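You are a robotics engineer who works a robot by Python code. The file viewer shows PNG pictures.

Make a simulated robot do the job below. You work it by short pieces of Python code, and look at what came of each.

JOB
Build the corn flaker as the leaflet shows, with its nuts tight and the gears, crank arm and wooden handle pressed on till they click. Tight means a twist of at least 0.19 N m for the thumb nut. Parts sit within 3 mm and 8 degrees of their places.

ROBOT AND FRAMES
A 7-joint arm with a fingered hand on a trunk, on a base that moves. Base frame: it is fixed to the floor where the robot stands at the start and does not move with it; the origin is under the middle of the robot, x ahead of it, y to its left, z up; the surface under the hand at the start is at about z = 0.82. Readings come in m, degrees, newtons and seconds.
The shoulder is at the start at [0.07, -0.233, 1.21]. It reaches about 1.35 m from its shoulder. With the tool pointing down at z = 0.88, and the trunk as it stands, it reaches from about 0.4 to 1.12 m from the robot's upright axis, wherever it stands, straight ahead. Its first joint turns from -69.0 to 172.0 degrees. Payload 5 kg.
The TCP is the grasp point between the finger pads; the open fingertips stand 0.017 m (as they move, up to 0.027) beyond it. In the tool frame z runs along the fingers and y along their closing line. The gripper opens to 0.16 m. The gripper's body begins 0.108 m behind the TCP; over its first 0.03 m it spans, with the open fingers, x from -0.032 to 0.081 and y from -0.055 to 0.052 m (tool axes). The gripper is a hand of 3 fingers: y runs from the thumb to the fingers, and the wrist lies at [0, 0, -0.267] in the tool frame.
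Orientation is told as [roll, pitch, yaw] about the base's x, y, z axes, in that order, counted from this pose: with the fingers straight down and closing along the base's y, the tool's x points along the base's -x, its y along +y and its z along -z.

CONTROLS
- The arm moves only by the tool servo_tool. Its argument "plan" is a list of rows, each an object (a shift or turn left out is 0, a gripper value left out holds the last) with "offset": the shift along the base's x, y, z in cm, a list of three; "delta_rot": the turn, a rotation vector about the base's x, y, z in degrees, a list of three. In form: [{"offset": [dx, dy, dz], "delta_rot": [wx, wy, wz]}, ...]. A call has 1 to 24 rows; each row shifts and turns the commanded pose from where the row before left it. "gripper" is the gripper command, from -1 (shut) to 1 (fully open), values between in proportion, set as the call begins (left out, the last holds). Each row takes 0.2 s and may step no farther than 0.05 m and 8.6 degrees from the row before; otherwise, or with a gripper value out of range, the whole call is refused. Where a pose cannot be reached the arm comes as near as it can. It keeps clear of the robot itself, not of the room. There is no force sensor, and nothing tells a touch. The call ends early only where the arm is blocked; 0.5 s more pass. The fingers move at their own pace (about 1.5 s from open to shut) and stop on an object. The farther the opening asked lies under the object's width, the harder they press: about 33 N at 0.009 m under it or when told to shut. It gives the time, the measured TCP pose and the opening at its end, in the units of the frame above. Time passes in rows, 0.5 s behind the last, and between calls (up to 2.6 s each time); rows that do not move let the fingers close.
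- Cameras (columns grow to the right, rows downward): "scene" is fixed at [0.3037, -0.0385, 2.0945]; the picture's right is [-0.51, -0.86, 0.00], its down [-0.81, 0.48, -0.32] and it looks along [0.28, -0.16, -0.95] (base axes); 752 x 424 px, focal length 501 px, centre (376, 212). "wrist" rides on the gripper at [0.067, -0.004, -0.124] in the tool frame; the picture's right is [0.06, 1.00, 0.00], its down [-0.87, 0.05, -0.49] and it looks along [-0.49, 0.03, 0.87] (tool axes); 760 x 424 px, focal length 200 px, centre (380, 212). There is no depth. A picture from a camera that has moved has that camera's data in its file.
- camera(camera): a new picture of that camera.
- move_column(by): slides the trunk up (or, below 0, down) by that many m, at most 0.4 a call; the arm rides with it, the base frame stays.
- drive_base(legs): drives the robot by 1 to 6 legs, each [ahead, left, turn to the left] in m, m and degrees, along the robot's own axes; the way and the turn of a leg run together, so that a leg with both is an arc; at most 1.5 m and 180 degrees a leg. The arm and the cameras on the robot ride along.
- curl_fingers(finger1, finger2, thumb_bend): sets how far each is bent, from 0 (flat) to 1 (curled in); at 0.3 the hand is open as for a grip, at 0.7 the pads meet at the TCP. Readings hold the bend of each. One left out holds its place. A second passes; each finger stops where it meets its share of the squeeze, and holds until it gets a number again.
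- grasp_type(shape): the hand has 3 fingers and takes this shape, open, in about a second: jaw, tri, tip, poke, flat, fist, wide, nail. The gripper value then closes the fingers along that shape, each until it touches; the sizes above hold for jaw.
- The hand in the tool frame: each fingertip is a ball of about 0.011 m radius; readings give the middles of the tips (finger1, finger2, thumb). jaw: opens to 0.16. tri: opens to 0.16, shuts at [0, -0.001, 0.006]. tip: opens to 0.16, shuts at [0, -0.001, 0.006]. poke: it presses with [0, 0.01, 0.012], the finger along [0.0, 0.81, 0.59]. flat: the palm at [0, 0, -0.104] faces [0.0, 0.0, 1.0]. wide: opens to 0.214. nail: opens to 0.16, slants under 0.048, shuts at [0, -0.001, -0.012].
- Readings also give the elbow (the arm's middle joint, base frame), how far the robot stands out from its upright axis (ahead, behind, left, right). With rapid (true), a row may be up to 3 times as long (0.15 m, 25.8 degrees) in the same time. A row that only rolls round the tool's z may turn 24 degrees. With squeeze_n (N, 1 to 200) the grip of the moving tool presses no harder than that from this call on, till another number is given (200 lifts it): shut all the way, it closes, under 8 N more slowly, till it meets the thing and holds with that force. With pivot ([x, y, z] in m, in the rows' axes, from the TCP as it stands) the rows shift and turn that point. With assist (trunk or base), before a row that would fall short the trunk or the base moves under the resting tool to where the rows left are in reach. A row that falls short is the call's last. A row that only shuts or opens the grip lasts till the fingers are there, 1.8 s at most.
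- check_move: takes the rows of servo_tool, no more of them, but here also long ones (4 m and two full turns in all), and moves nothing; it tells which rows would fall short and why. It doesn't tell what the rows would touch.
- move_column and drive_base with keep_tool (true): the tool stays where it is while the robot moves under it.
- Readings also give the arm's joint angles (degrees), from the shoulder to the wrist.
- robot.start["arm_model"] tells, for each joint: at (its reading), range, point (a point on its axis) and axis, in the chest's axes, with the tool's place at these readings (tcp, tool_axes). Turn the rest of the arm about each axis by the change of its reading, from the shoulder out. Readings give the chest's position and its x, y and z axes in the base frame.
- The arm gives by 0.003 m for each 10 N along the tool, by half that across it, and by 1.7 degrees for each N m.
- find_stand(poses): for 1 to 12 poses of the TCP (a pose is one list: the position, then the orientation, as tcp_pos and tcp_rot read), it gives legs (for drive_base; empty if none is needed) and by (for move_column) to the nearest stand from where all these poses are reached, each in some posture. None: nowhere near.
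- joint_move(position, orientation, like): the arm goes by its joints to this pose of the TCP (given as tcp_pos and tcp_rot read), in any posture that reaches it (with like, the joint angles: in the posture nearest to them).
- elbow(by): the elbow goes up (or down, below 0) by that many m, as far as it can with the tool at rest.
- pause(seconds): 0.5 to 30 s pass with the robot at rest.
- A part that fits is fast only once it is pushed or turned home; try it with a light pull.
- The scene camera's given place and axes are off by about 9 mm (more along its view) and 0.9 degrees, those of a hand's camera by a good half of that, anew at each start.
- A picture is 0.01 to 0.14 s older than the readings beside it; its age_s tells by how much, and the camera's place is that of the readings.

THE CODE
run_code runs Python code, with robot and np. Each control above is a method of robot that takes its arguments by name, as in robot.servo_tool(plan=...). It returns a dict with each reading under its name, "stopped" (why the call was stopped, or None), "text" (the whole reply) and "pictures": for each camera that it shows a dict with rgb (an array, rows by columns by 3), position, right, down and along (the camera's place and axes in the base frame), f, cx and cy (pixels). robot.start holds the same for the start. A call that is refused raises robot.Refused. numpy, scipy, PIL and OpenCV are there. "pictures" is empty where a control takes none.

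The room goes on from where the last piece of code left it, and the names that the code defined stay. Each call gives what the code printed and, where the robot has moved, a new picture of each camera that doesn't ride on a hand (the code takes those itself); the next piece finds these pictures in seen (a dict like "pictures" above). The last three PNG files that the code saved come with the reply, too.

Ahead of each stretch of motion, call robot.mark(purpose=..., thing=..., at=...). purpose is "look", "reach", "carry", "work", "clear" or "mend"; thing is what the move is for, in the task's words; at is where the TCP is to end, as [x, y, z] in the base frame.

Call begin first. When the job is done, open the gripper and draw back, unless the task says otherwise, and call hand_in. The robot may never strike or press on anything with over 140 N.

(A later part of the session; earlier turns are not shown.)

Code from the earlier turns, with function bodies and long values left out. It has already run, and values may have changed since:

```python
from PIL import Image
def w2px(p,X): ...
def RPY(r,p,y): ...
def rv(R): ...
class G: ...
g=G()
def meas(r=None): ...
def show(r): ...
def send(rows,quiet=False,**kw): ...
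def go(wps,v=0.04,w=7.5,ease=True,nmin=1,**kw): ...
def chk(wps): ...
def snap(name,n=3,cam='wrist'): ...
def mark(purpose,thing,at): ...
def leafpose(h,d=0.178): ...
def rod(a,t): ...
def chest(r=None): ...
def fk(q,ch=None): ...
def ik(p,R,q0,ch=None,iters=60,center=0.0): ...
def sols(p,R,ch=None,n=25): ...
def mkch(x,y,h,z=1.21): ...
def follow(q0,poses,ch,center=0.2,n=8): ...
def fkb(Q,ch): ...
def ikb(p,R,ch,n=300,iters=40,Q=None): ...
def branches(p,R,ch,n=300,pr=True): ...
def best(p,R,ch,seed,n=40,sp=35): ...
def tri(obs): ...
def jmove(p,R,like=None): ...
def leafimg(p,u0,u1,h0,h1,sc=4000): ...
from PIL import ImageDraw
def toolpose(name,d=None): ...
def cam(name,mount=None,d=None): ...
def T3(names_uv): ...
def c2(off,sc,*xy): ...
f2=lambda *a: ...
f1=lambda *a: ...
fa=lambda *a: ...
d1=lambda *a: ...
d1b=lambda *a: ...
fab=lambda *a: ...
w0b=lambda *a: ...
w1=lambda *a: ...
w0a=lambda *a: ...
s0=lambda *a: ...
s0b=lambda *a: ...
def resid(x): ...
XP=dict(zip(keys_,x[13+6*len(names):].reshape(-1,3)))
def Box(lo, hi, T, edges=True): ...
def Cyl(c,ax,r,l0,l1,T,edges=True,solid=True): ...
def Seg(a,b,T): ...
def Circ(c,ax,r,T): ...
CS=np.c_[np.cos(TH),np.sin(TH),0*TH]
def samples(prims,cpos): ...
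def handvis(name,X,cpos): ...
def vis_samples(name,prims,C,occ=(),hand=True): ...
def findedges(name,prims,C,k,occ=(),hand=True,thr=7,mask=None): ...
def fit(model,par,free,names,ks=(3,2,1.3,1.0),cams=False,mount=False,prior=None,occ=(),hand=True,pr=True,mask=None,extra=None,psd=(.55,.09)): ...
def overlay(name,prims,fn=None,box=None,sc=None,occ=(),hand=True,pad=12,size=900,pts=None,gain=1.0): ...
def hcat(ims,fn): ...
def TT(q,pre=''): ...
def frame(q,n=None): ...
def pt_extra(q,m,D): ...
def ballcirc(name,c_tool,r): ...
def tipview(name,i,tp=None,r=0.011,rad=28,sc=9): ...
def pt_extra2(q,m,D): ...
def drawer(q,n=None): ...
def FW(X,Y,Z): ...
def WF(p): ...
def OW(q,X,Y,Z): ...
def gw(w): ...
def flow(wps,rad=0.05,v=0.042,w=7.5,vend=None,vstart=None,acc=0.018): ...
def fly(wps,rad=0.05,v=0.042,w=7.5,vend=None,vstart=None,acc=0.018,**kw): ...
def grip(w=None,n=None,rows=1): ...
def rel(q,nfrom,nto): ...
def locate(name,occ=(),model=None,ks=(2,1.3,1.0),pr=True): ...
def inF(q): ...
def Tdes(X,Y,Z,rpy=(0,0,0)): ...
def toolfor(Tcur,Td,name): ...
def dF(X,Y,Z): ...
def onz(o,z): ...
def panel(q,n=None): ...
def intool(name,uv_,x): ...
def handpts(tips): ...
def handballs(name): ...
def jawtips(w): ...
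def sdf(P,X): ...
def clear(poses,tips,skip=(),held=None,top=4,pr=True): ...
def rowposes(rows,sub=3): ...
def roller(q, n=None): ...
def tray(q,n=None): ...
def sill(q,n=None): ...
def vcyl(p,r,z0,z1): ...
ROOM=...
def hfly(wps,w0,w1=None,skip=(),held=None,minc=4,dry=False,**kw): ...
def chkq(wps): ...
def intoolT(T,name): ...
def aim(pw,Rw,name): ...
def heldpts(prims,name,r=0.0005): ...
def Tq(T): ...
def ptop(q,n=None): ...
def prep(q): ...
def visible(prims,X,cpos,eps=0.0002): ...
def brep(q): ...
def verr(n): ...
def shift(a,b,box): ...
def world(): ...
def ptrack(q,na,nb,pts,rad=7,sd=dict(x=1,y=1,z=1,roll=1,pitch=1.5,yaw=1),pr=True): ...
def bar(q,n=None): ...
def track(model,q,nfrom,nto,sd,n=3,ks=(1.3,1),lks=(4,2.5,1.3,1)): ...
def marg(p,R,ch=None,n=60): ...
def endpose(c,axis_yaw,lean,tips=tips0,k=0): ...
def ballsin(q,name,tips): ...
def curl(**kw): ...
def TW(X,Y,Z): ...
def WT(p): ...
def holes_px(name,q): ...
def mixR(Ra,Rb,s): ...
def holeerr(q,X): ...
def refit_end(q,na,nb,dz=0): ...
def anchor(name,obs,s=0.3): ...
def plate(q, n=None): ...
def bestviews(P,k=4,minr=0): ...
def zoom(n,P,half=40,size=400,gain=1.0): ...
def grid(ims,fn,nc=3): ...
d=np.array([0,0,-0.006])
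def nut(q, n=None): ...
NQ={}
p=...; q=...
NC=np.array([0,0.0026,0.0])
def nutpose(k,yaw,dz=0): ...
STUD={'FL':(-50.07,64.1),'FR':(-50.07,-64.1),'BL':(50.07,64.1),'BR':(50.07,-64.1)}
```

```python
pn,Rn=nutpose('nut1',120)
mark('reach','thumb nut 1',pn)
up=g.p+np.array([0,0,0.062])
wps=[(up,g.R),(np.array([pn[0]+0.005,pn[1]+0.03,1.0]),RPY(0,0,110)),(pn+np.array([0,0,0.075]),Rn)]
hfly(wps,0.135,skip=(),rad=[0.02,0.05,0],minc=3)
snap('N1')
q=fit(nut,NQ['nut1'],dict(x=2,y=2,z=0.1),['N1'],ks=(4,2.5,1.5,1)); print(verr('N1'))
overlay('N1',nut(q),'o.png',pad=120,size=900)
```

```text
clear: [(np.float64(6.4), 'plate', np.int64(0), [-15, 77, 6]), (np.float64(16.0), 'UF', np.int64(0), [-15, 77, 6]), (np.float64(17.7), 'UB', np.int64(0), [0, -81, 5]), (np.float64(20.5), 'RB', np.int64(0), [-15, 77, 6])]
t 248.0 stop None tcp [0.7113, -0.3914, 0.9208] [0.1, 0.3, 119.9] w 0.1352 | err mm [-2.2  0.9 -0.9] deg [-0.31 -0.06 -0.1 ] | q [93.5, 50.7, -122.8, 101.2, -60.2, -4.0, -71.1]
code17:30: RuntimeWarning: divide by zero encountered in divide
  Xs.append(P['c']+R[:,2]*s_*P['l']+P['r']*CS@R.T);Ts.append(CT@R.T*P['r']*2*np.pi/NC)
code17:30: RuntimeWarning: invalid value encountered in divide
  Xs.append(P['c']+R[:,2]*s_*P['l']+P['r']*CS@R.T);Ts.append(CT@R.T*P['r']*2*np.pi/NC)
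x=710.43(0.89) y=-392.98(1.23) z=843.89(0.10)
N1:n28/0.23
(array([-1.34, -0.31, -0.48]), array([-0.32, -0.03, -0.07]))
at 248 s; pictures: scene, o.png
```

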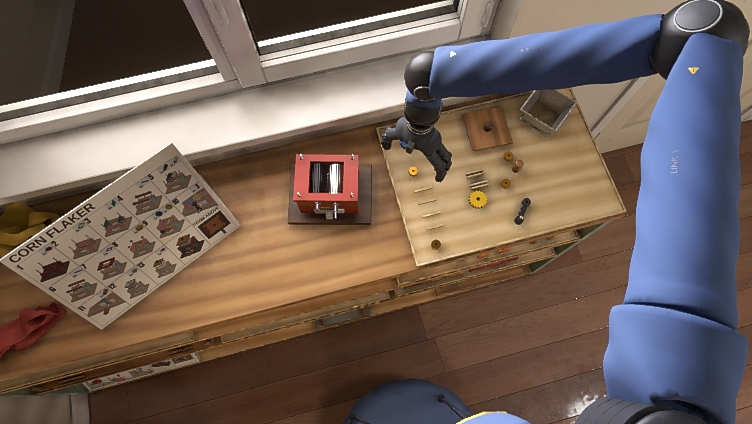

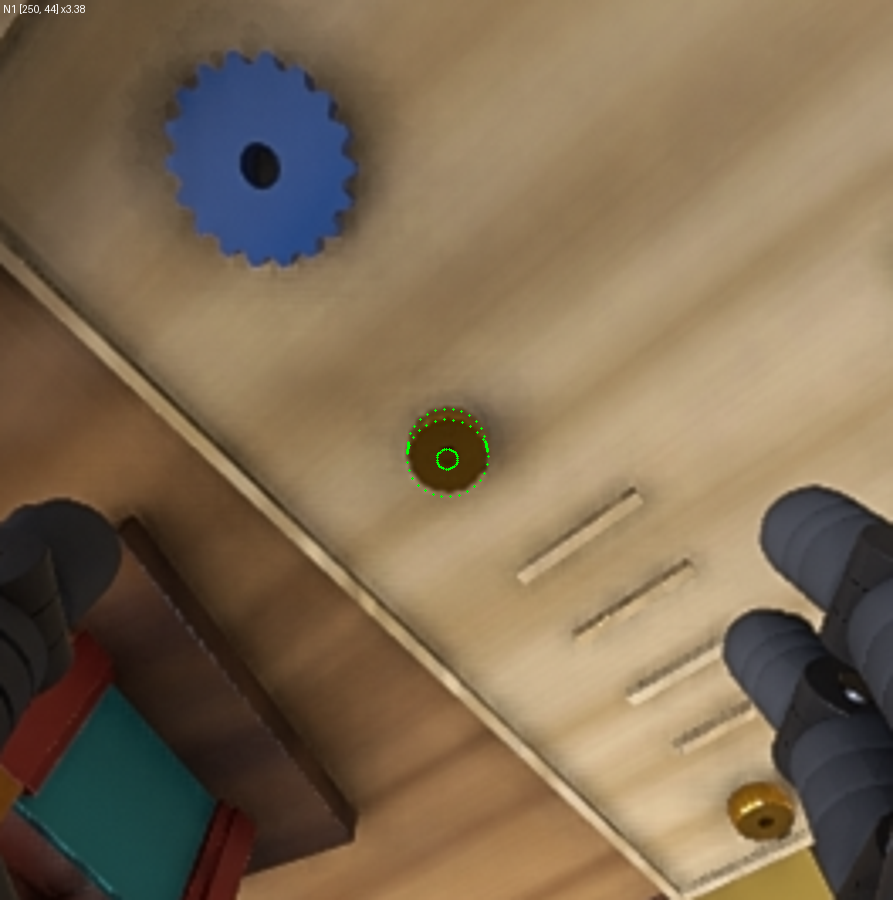

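```python
NUTC=np.array([0,0.0026,0.0]); NC=len(CS)
def nutpose(k,yaw,dz=0):
    R=RPY(0,0,yaw); c=TT(NQ[k])[0]; p=c-R@NUTC; p[2]=0.8294+0.0113+0.006+dz; return p,R
q=fit(nut,NQ['nut1'],dict(x=2,y=2,z=0.1),['N1'],ks=(4,2.5,1.5,1)); NQ['nut1']=q
pn,Rn=nutpose('nut1',120)
pc,Rc=aim(pn+np.array([0,0,0.0008]),Rn,'N1')
hfly([(pc,Rc)],0.035,skip=('nut1','trayfloor','table'),v=0.014,vend=0.004,acc=0.003,gripper=gw(0.035))
snap('N2'); print(g.pics['N2']['tips']*1000)
q2=fit(nut,q,dict(x=2,y=2,z=2),['N2'],ks=(4,2.5,1.5,1)); print(verr('N2'),intoolT(TT(q2),'N2')[0]*1000)
overlay('N2',nut(q2),'o.png',pad=60,size=900)
```

```text
x=710.77(0.14) y=-393.77(0.15) z=843.88(0.10)
N1:n92/0.25
clear: [(np.float64(25.7), 'rim', np.int64(23), [0, -29, 5]), (np.float64(38.1), 'blue', np.int64(23), [0, -31, 0]), (np.float64(52.6), 'sill', np.int64(23), [72, -12, -120]), (np.float64(66.2), 'frame', np.int64(23), [0, -48, -34])]
t 250.0 stop None tcp [0.7132, -0.3906, 0.8459] [-0.2, -0.1, 120.1] w 0.0364 | err mm [-1.1  2.3 -2.1] deg [-0.13 -0.16  0.03] | q [87.8, 48.5, -124.0, 96.3, -54.5, -5.5, -73.4]
[[ 15.1  26.4   6.5]
 [-14.8  25.8   6.1]
 [ -0.1 -30.9   4.2]]
x=710.27(0.26) y=-392.43(0.37) z=841.81(0.71)
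N2:n96/0.28
(array([-1.89,  0.65, -1.13]), array([-0.14, -0.11, -0.04])) [-0.45259597  2.95724129  5.03532315]
at 250 s; pictures: scene, o.png
```

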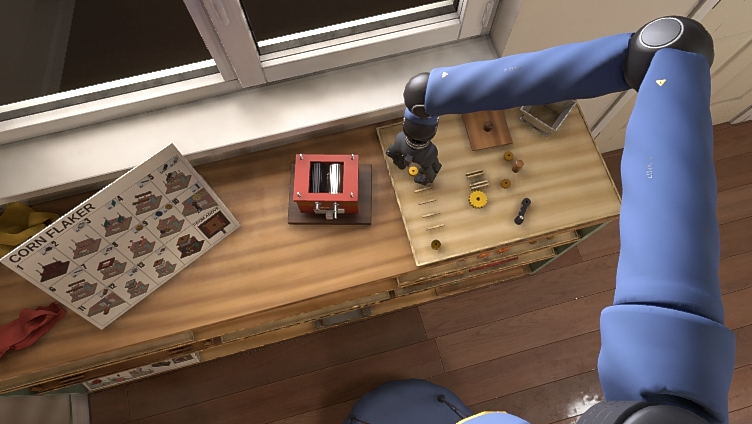

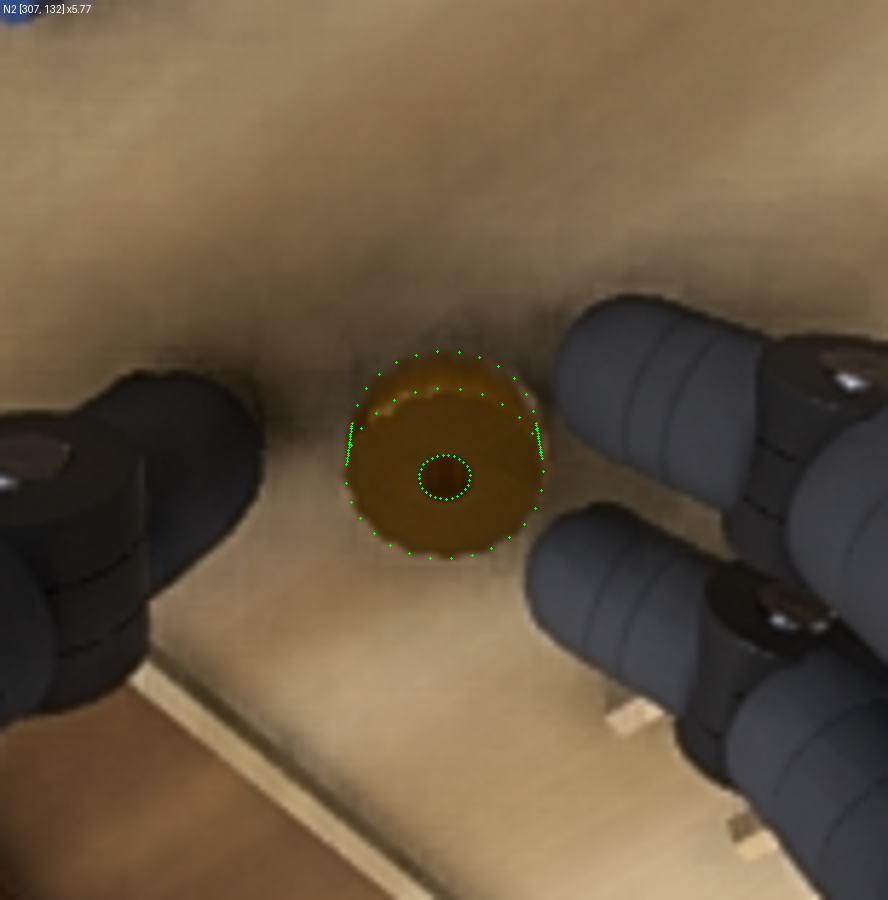

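```python
grip(None,n=15)
snap('N3')
q3=fit(nut,q,dict(x=2,y=2,z=0.2,r=0.5),['N3'],ks=(4,2.5,1.5,1)); print(verr('N3'),intoolT(TT(q3),'N3')[0]*1000)
overlay('N3',nut(q3),'o.png',pad=40,size=900,gain=1.6)
```

```text
t 251.5 stop None tcp [0.7132, -0.3905, 0.8458] [-0.2, -0.1, 120.1] w 0.0172 | err mm [-1.1  2.4 -2.2] deg [-0.13 -0.16  0.03] | q [87.8, 48.5, -124.0, 96.3, -54.5, -5.5, -73.4]
tips [[14.7, 17.5, 5.8], [-14.9, 16.2, 6.4], [-0.6, -20.0, 3.1]] [0.67, 0.68, 0.65]
x=711.72(0.16) y=-391.98(0.18) z=843.87(0.20) r=12.00(0.11)
N3:n41/0.16
(array([-1.89,  0.78, -1.17]), array([-0.13, -0.13, -0.04])) [-0.05989135  1.58311123  2.92179014]
at 251 s; pictures: scene, o.png
```

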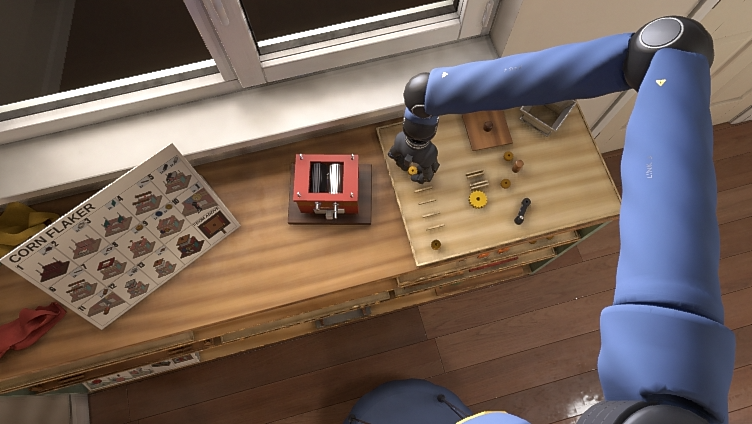

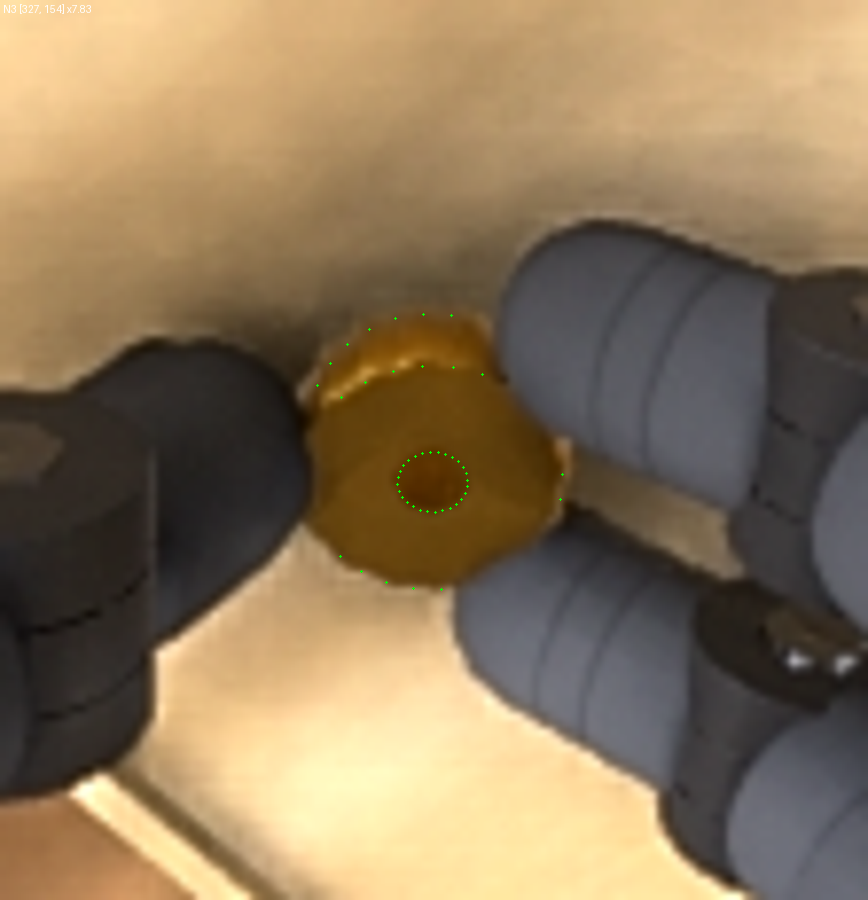

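```python
X,Y=STUD['FR']
mark('carry','thumb nut 1',FW(X,Y,129+14.5+3))
del ROOM['nut1']
go([(g.p+np.array([0,0,0.025]),None)],v=0.008)
snap('N4'); print(g.pics['N4']['tips']*1000)
q4=rel(q3,'N3','N4'); q4['r']=12.2
q4=fit(nut,q4,dict(x=1,y=1,z=1,roll=3,pitch=3),['N4'],ks=(2.5,1.5,1)); print(verr('N4'),intoolT(TT(q4),'N4')[0]*1000)
b=(330,155,440,265)
print(shift(g.pics['N3']['rgb'],g.pics['N4']['rgb'],(372,203,395,228)))
hcat([overlay('N3',nut(q3),box=list(b),size=700,gain=1.6),overlay('N4',nut(q4),box=list(b),size=700,gain=1.6)],'o.png')
```

```text
t 253.0 stop None tcp [0.7146, -0.3917, 0.8702] [-0.2, -0.1, 120.1] w 0.0156 | err mm [ 0.3  1.2 -2.8] deg [-0.13 -0.16  0.03] | q [89.5, 49.5, -123.3, 97.9, -56.4, -5.0, -72.9]
[[ 14.7  17.5   5.8]
 [-15.4  14.4   5.4]
 [ -0.6 -20.    3.1]]
x=713.01(0.25) y=-392.76(0.35) z=868.31(0.71) roll=-1.39(1.48) pitch=-2.82(1.32)
N4:n38/0.15
(array([-0.44,  0.95, -1.76]), array([-0.09, -0.16, -0.05])) [0.07167437 1.71542904 2.89905093]
(0.842, array([ 0.28 , -0.244], dtype=float32))
at 253 s; pictures: scene, o.png
```

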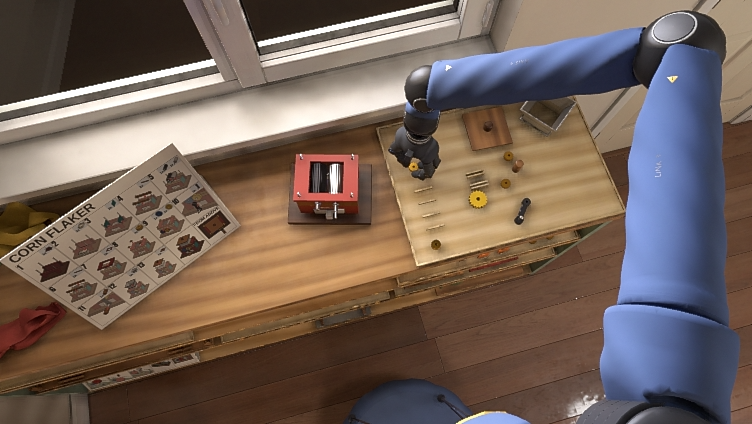

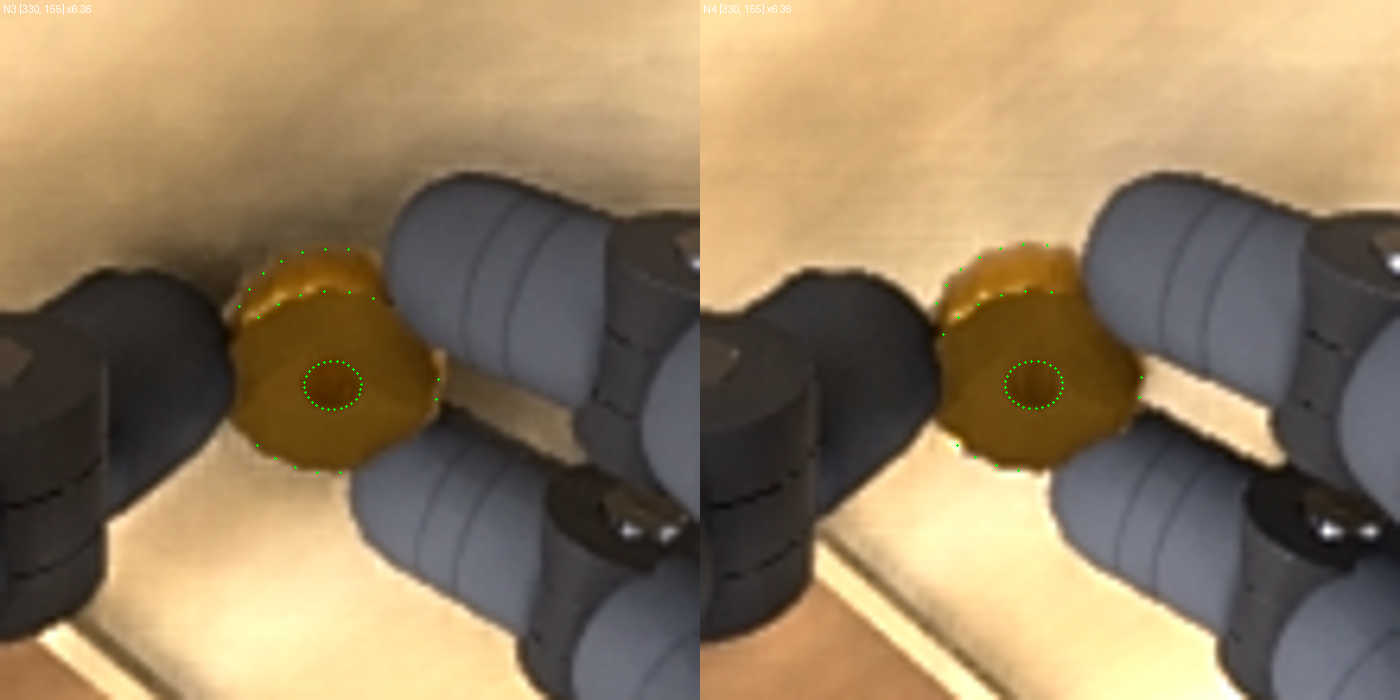

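```python
NT=np.array([0.0,0.00165,0.0029])  # nut top centre in tool
def overstud(s,Ztop,yaw,nt=None):
    R=RPY(0,0,yaw); X,Y=STUD[s]; return FW(X,Y,Ztop)-R@(NT if nt is None else nt),R
ph,Rh=overstud('FR',129+14.5+9,222)
ph=ph+np.array([0.0008,-0.0005,0.0008])
qh=dict(q4); qh.update(roll=0,pitch=0)
wps=[(np.array([g.p[0]-0.005,g.p[1]+0.02,1.02]),RPY(0,0,160)),(ph+np.array([0,0,0.022]),RPY(0,0,215)),(ph,Rh)]
hfly(wps,0.016,held=heldpts(nut(qh),'N4'),rad=[0.07,0.02,0],vend=0.006)
snap('N5'); q5=rel(qh,'N4','N5'); locate('N5',occ=nut(q5),model=world(),ks=(4,2.5,1.3,1))
q5=rel(qh,'N4','N5'); print(inF(q5)[0]-[X,Y,0],verr('N5'))
print(g.last["joints allow a turn about the tool's z of"])
overlay('N5',nut(q5)+world(),'o.png',box=[180,40,580,400],size=1200,gain=1.3)
```

```text
clear: [(np.float64(10.4), 'frame', np.int64(47), [-3, -7, 17]), (np.float64(28.7), 'plate', np.int64(47), [1, -7, 17]), (np.float64(29.5), 'trayfloor', np.int64(0), [8, -3, 17]), (np.float64(34.3), 'table', np.int64(0), [8, -3, 17])]
t 256.5 stop None tcp [0.6933, -0.1972, 0.9963] [-0.4, 0.1, -138.1] w 0.0156 | err mm [-1.6  2.  -1.7] deg [ 0.36  0.19 -0.1 ] | q [100.3, 36.3, -122.8, 110.4, -62.0, -1.2, -150.4]
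d=0.00(1.00)
N5:n671/0.28
   N5 [-0.39 -0.38  0.21 -0.1  -0.05 -0.02]
[ -0.66  -0.29 152.46] (array([-1.67, -0.33, -0.83]), array([ 0.21,  0.16, -0.12]))
[320.0, -20.0]
at 257 s; pictures: scene, o.png
```

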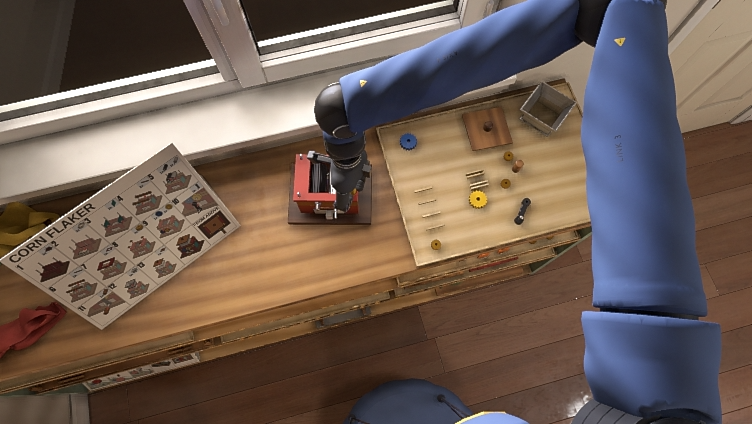

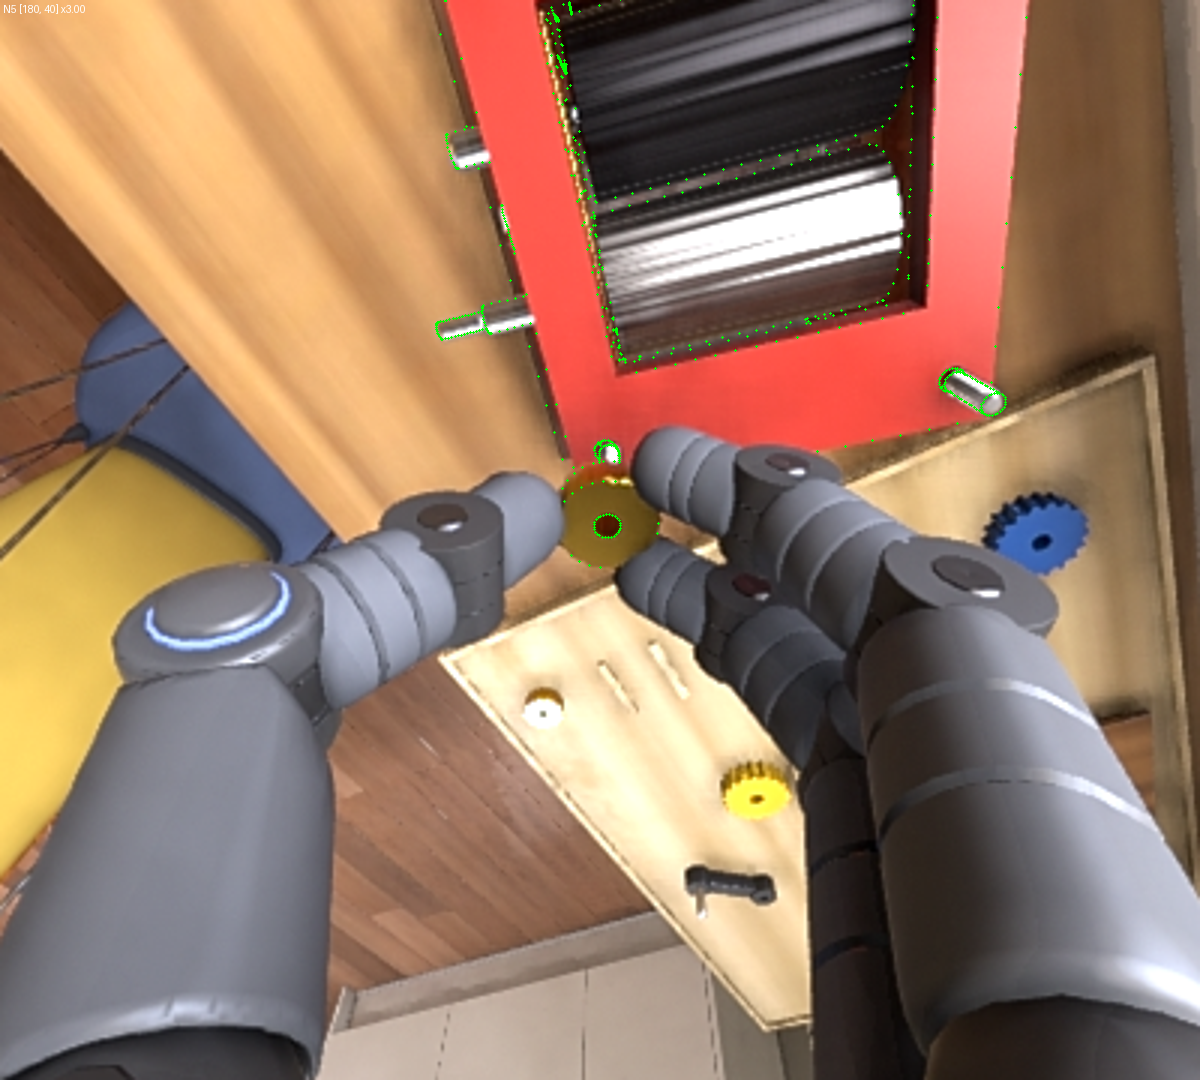

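```python
def nutnow(name,qprev,nprev,s,ks=(2.5,1.3,1),free=None):
    snap(name); q=rel(qprev,nprev,name); locate(name,occ=nut(q),model=world(),ks=(4,2.5,1.3,1),pr=False)
    q=rel(qprev,nprev,name); X,Y=STUD[s]
    print(name,'carried',(inF(q)[0]-[X,Y,0]).round(2),'verr',*verr(name))
    return q
X,Y=STUD['FR']
go([(g.p+dF(0.5,0.2,-8.3),None)],v=0.003)
q6n=nutnow('N6',q5,'N5','FR')
b=[330,150,440,265]
hcat([overlay('N5',nut(q5)+world(),box=b,size=700,gain=1.4),overlay('N6',nut(q6n)+world(),box=b,size=700,gain=1.4)],'o.png')
```

```text
t 257.6 stop None tcp [0.6953, -0.1974, 0.9898] [-0.3, 0.2, -138.2] w 0.0156 | err mm [-0.1  1.9  0.1] deg [ 0.36  0.05 -0.2 ] | q [99.6, 36.1, -123.0, 109.7, -61.6, -1.6, -150.8]
N6 carried [  1.18   0.48 144.62] verr [-0.33  0.24 -0.37] [ 0.43  0.01 -0.24]
at 258 s; pictures: scene, o.png
```

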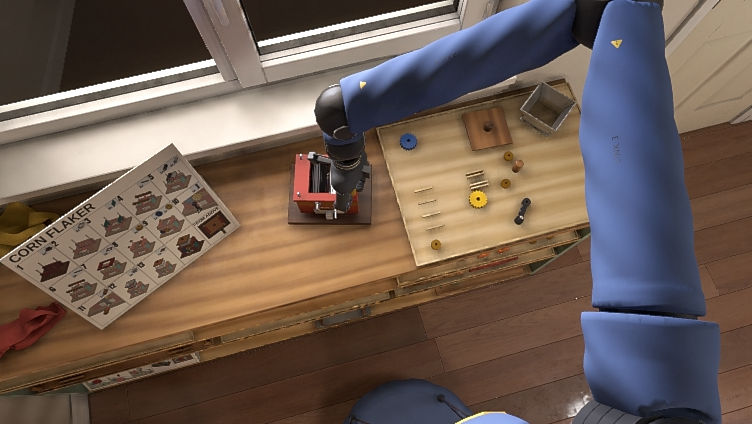

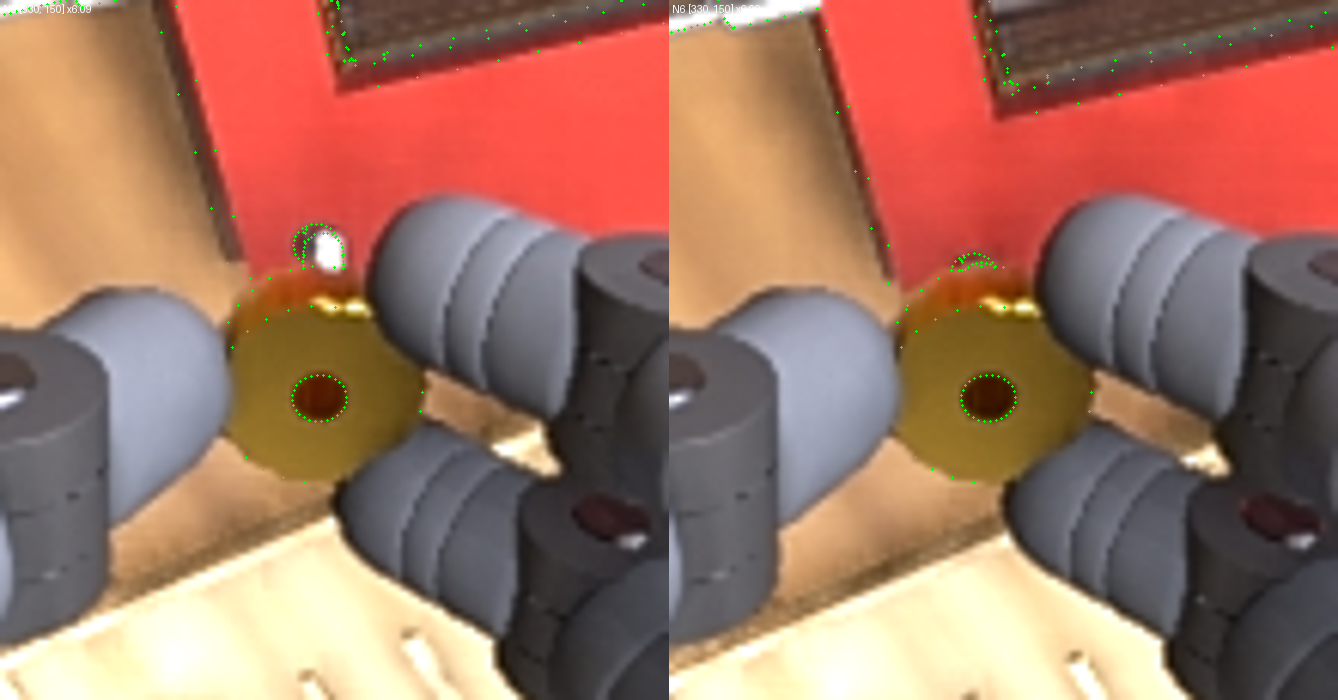

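```python
go([(g.p+dF(-0.85,-0.35,-0.3),None),(g.p+dF(-0.85,-0.35,-3.6),None)],v=0.0015)
q7n=nutnow('N7',q6n,'N6','FR')
print(shift(g.pics['N6']['rgb'],g.pics['N7']['rgb'],(372,203,395,228)),shift(g.pics['N6']['rgb'],g.pics['N7']['rgb'],(372,192,392,206)))
hcat([overlay('N6',nut(q6n)+world(),box=b,size=700,gain=1.4),overlay('N7',nut(q7n)+world(),box=b,size=700,gain=1.4)],'o.png')
```

```text
t 258.6 stop None tcp [0.6935, -0.1982, 0.9845] [-0.3, 0.2, -138.2] w 0.0156 | err mm [-1.   1.  -1.6] deg [ 0.36  0.05 -0.2 ] | q [99.3, 36.1, -123.0, 109.8, -61.4, -2.0, -150.7]
N7 carried [ -0.3   -0.84 140.85] verr [-0.97 -0.74 -0.55] [ 0.38 -0.07 -0.2 ]
(0.998, array([-0.002, -0.007], dtype=float32)) (0.994, array([-0.012, -0.002], dtype=float32))
at 259 s; pictures: scene, o.png
```

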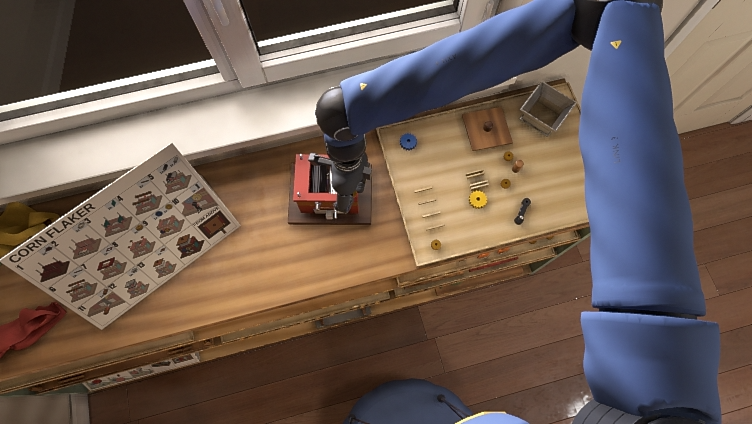

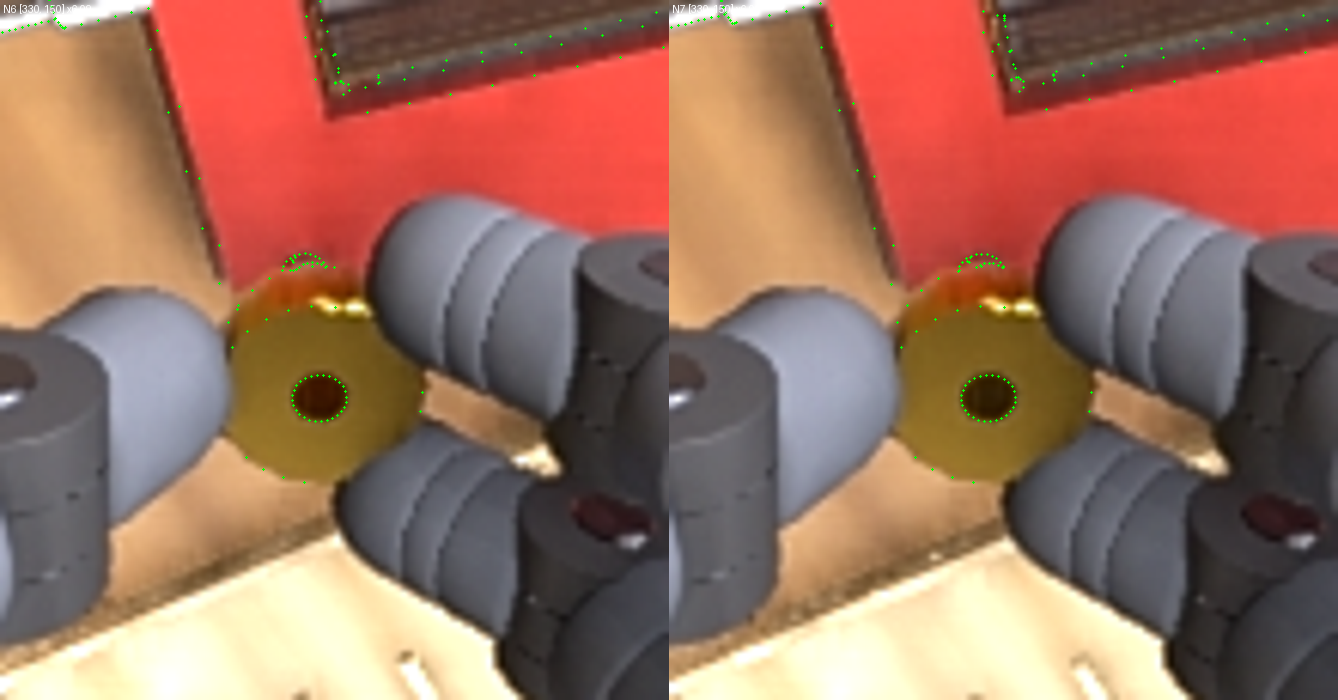

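```python
go([(g.p+dF(0.15,0.4,-4),None)],v=0.002)
q8n=nutnow('N8',q7n,'N7','FR')
print(shift(g.pics['N7']['rgb'],g.pics['N8']['rgb'],(372,203,395,228)),shift(g.pics['N7']['rgb'],g.pics['N8']['rgb'],(372,192,392,206)))
hcat([overlay('N7',nut(q7n)+world(),box=b,size=700,gain=1.4),overlay('N8',nut(q8n)+world(),box=b,size=700,gain=1.4)],'o.png')
```

```text
t 259.7 stop None tcp [0.6937, -0.1978, 0.9809] [-0.3, 0.2, -138.2] w 0.0156 | err mm [-1.1  1.1 -1.2] deg [ 0.36  0.05 -0.2 ] | q [98.9, 36.0, -123.1, 109.5, -61.2, -2.2, -150.9]
N8 carried [ -0.36  -0.26 136.32] verr [-1.17 -0.56 -1.07] [ 0.49 -0.04 -0.21]
(0.998, array([-0.009, -0.011], dtype=float32)) (0.985, array([0.114, 0.005], dtype=float32))
at 260 s; pictures: scene, o.png
```

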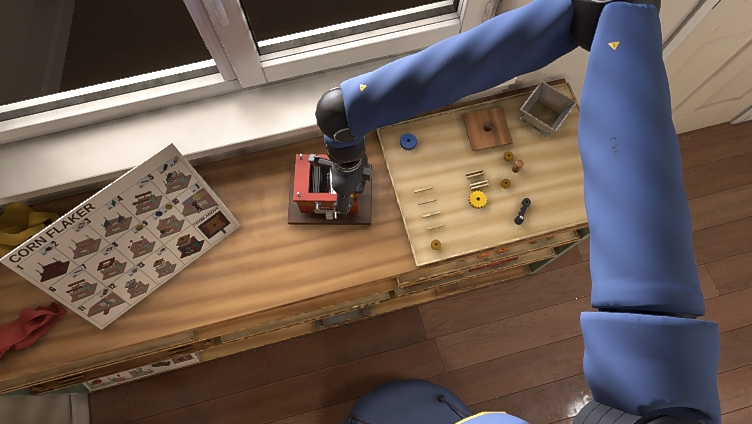

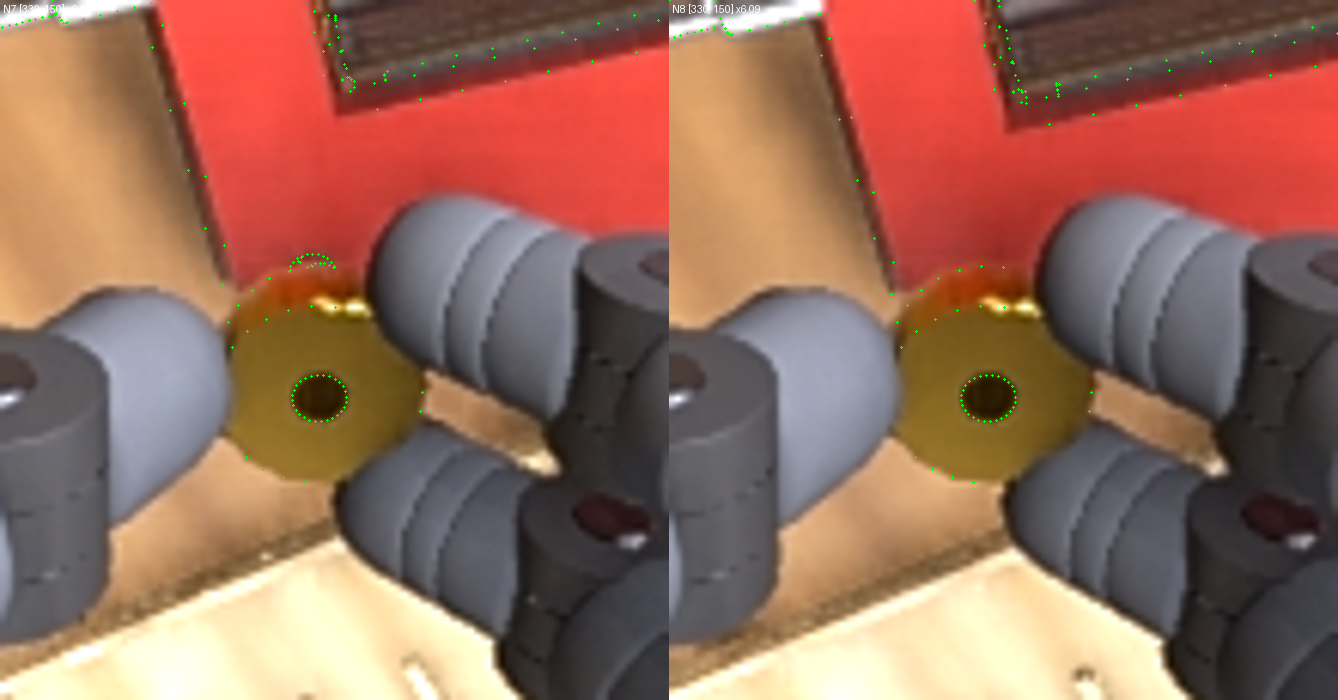

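```python
go([(g.p+dF(0.15,0.1,-5),None)],v=0.002)
q9n=nutnow('N9',q8n,'N8','FR')
print(shift(g.pics['N8']['rgb'],g.pics['N9']['rgb'],(372,203,395,228)),shift(g.pics['N8']['rgb'],g.pics['N9']['rgb'],(372,192,392,206)))
hcat([overlay('N8',nut(q8n)+world(),box=b,size=700,gain=1.4),overlay('N9',nut(q9n)+world(),box=b,size=700,gain=1.4)],'o.png')
```

```text
t 260.6 stop None tcp [0.6947, -0.1981, 0.9768] [-0.5, 0.1, -138.3] w 0.0157 | err mm [-0.3  0.8 -0.3] deg [ 0.44  0.26 -0.3 ] | q [98.6, 35.9, -123.2, 109.2, -61.0, -2.3, -151.1]
N9 carried [  0.32  -0.19 132.45] verr [-0.64 -0.58  0.06] [ 0.49  0.11 -0.25]
(0.964, array([-0.209,  0.097], dtype=float32)) (0.918, array([-0.376,  0.08 ], dtype=float32))
at 261 s; pictures: scene, o.png
```

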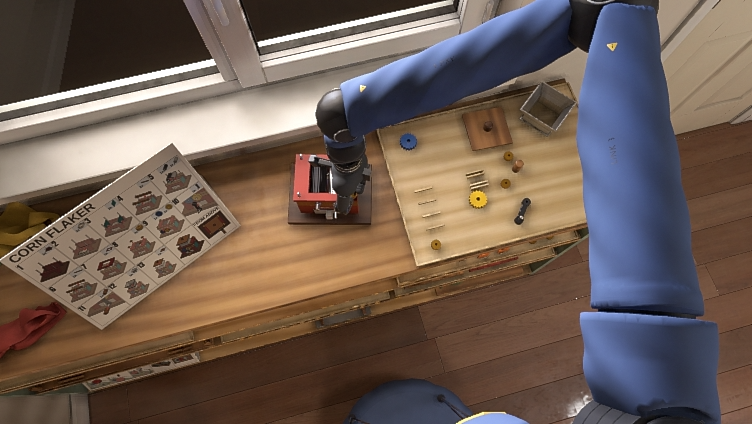

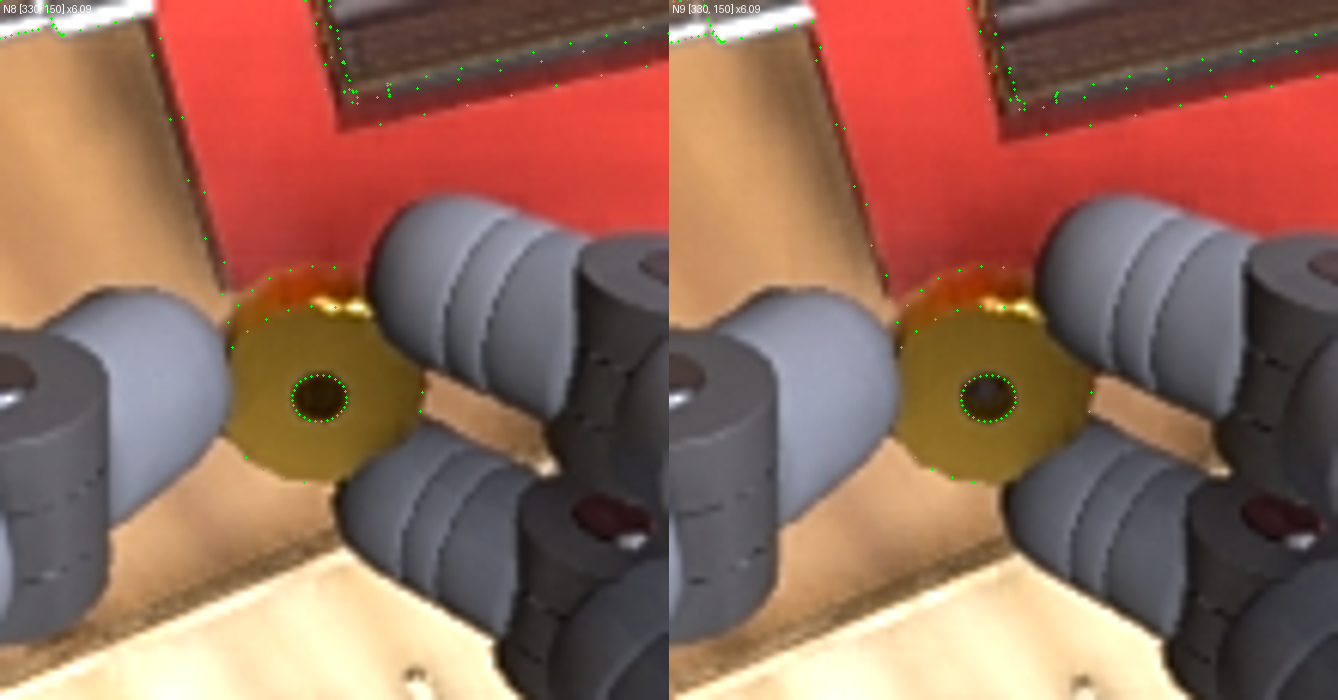

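```python
go([(g.p+dF(-0.1,0.1,-1.5),None)],v=0.0015)
q10n=nutnow('N10',q9n,'N9','FR')
print(shift(g.pics['N9']['rgb'],g.pics['N10']['rgb'],(372,203,395,228)),shift(g.pics['N9']['rgb'],g.pics['N10']['rgb'],(372,192,392,206)))
hcat([overlay('N9',nut(q9n)+world(),box=b,size=700,gain=1.4),overlay('N10',nut(q10n)+world(),box=b,size=700,gain=1.4)],'o.png')
piv=g.R@NT
for rows,kw in [([{'delta_rot':[float(x) for x in g.R[:,2]*23]}]*3,{}),([{'delta_rot':[float(x) for x in g.R[:,2]*23],'offset':[0,0,-0.02]}]*3,{})]:
    try: print(robot.check_move(plan=rows,**kw)['text'][:300])
    except Exception as e: print('E',e)
```

```text
t 261.2 stop None tcp [0.6946, -0.1974, 0.9748] [-0.5, 0.1, -138.3] w 0.0157 | err mm [-0.4  1.3 -0.8] deg [ 0.44  0.26 -0.3 ] | q [98.5, 35.8, -123.2, 109.0, -60.9, -2.4, -151.2]
N10 carried [3.3000e-01 7.0000e-02 1.3095e+02] verr [-0.52 -0.42  0.06] [ 0.51  0.19 -0.24]
(0.821, array([0.207, 0.543], dtype=float32)) (0.928, array([-0.234,  0.136], dtype=float32))
every row is in reach
fingertips at the last pose, as now bent (base frame): [[0.7, -0.22, 0.968], [0.674, -0.204, 0.968], [0.703, -0.18, 0.97]]
every row is in reach
fingertips at the last pose, as now bent (base frame): [[0.7, -0.22, 0.968], [0.674, -0.204, 0.968], [0.703, -0.18, 0.97]]
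at 261 s; pictures: scene, o.png
```

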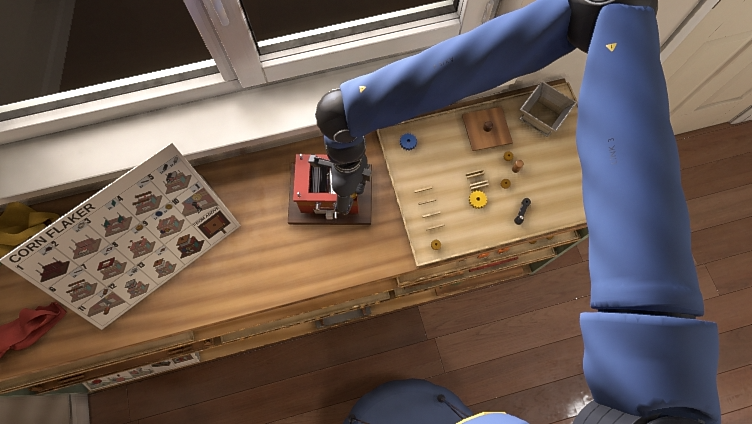

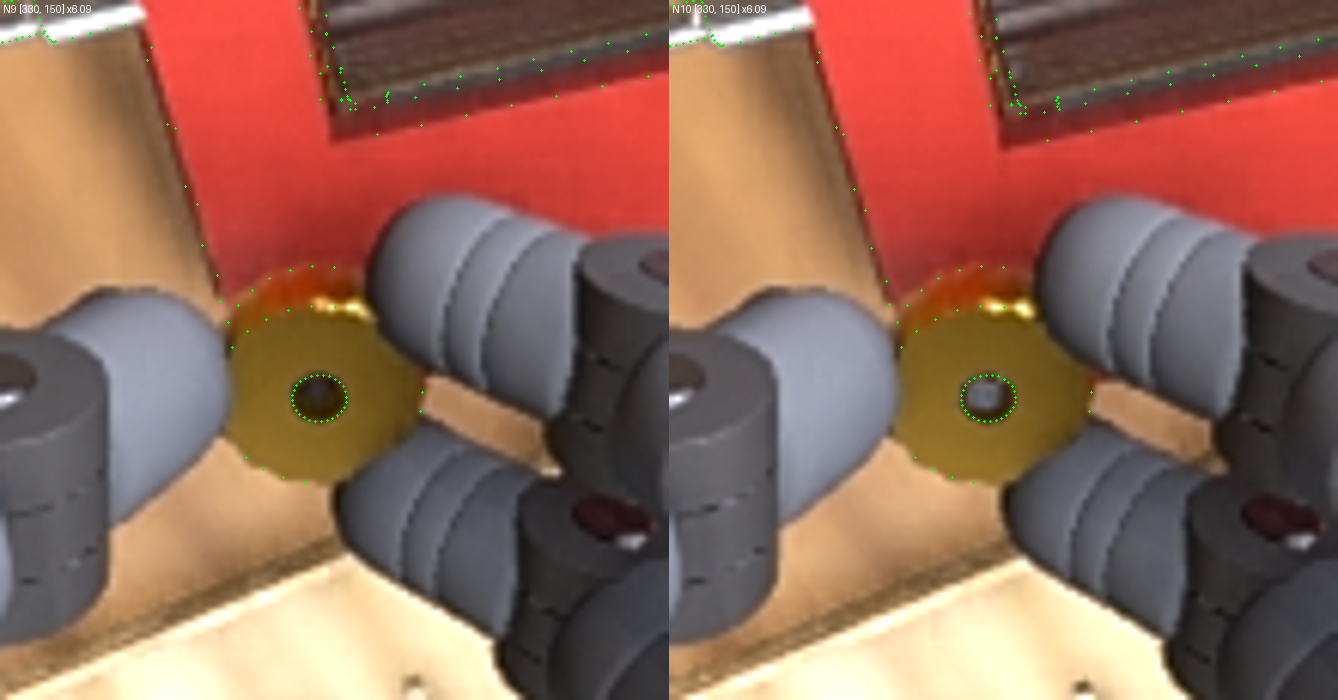

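```python
go([(g.p+dF(-0.3,0.0,-3),None)],v=0.0015)
q11n=nutnow('N11',q10n,'N10','FR')
print(shift(g.pics['N10']['rgb'],g.pics['N11']['rgb'],(372,192,392,206)))
hcat([overlay('N10',nut(q10n)+world(),box=b,size=700,gain=1.4),overlay('N11',nut(q11n)+world(),box=b,size=700,gain=1.4)],'o.png')
```

```text
t 262.0 stop None tcp [0.694, -0.1978, 0.9713] [-0.3, 0.1, -138.3] w 0.0157 | err mm [-0.7  0.8 -1.3] deg [ 0.29  0.13 -0.3 ] | q [98.2, 35.8, -123.3, 109.0, -60.8, -2.6, -151.2]
N11 carried [-5.0000e-02 -2.0000e-01  1.2811e+02] verr [-0.6  -0.69  0.22] [ 0.33  0.2  -0.27]
(0.792, array([-0.431,  0.363], dtype=float32))
at 262 s; pictures: scene, o.png
```

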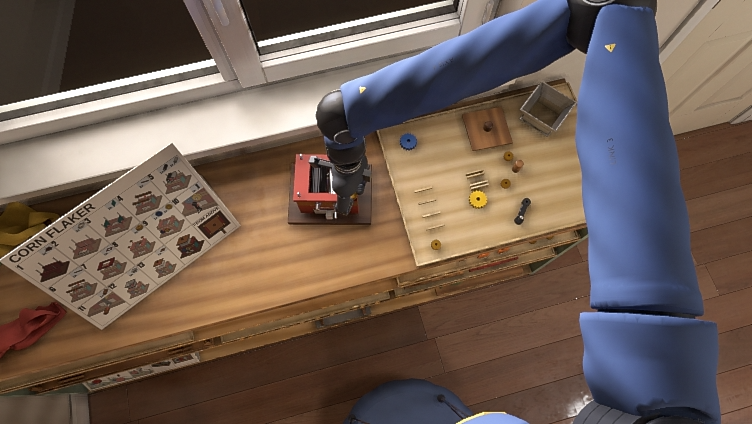

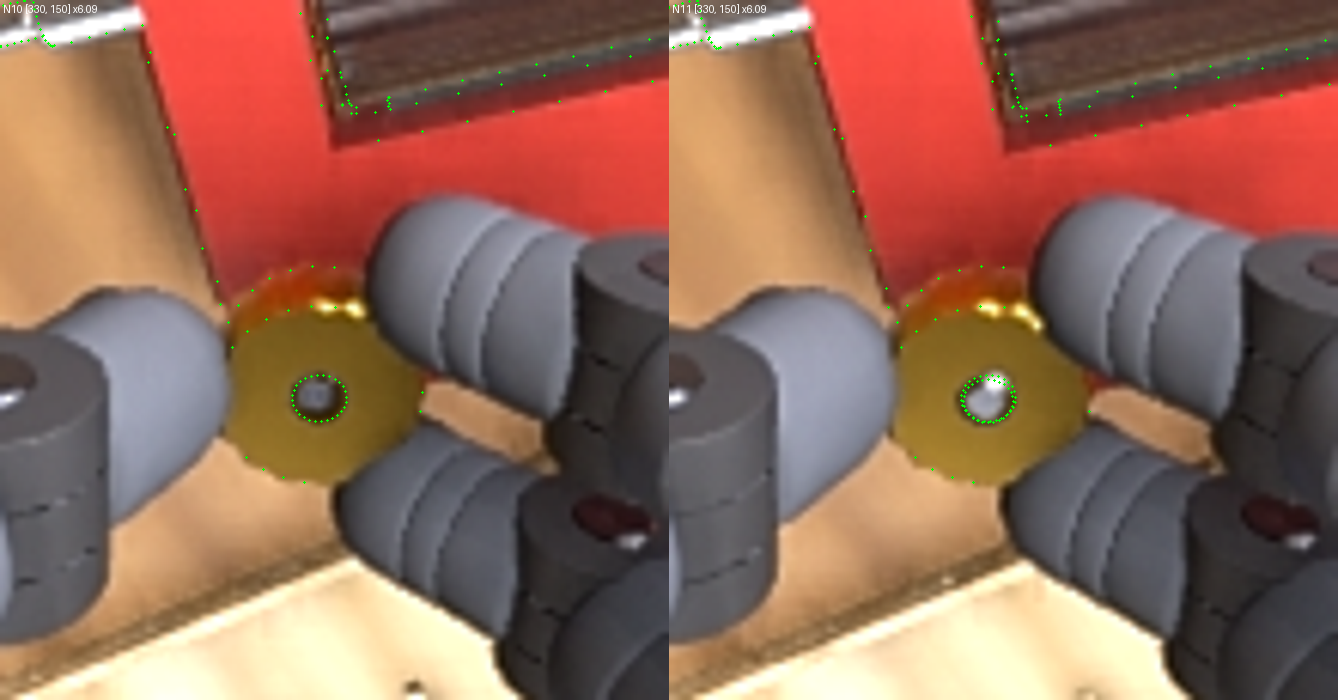

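```python
go([(g.p+dF(-0.3,0.1,-2.5),None)],v=0.0015)
q12n=nutnow('N12',q11n,'N11','FR')
print(shift(g.pics['N11']['rgb'],g.pics['N12']['rgb'],(372,192,392,206)))
print(shift(g.pics['N11']['rgb'],g.pics['N12']['rgb'],(388,178,410,200)),shift(g.pics['N8']['rgb'],g.pics['N12']['rgb'],(388,178,410,200)))
hcat([overlay('N11',nut(q11n)+world(),box=b,size=700,gain=1.4),overlay('N12',nut(q12n)+world(),box=b,size=700,gain=1.4)],'o.png')
```

```text
t 262.6 stop None tcp [0.6943, -0.1968, 0.9713] [-0.3, 0.1, -138.3] w 0.0159 | err mm [-0.2  1.6  1.2] deg [ 0.29  0.13 -0.3 ] | q [98.1, 35.8, -123.3, 108.9, -60.8, -2.6, -151.3]
N12 carried [ 1.0000e-02 -9.0000e-02  1.2776e+02] verr [-0.24 -0.68  2.37] [ 0.33  0.25 -0.29]
(0.851, array([-0.153,  0.413], dtype=float32))
(0.987, array([-0.202,  0.106], dtype=float32)) (0.932, array([-1.482,  0.677], dtype=float32))
at 263 s; pictures: scene, o.png
```

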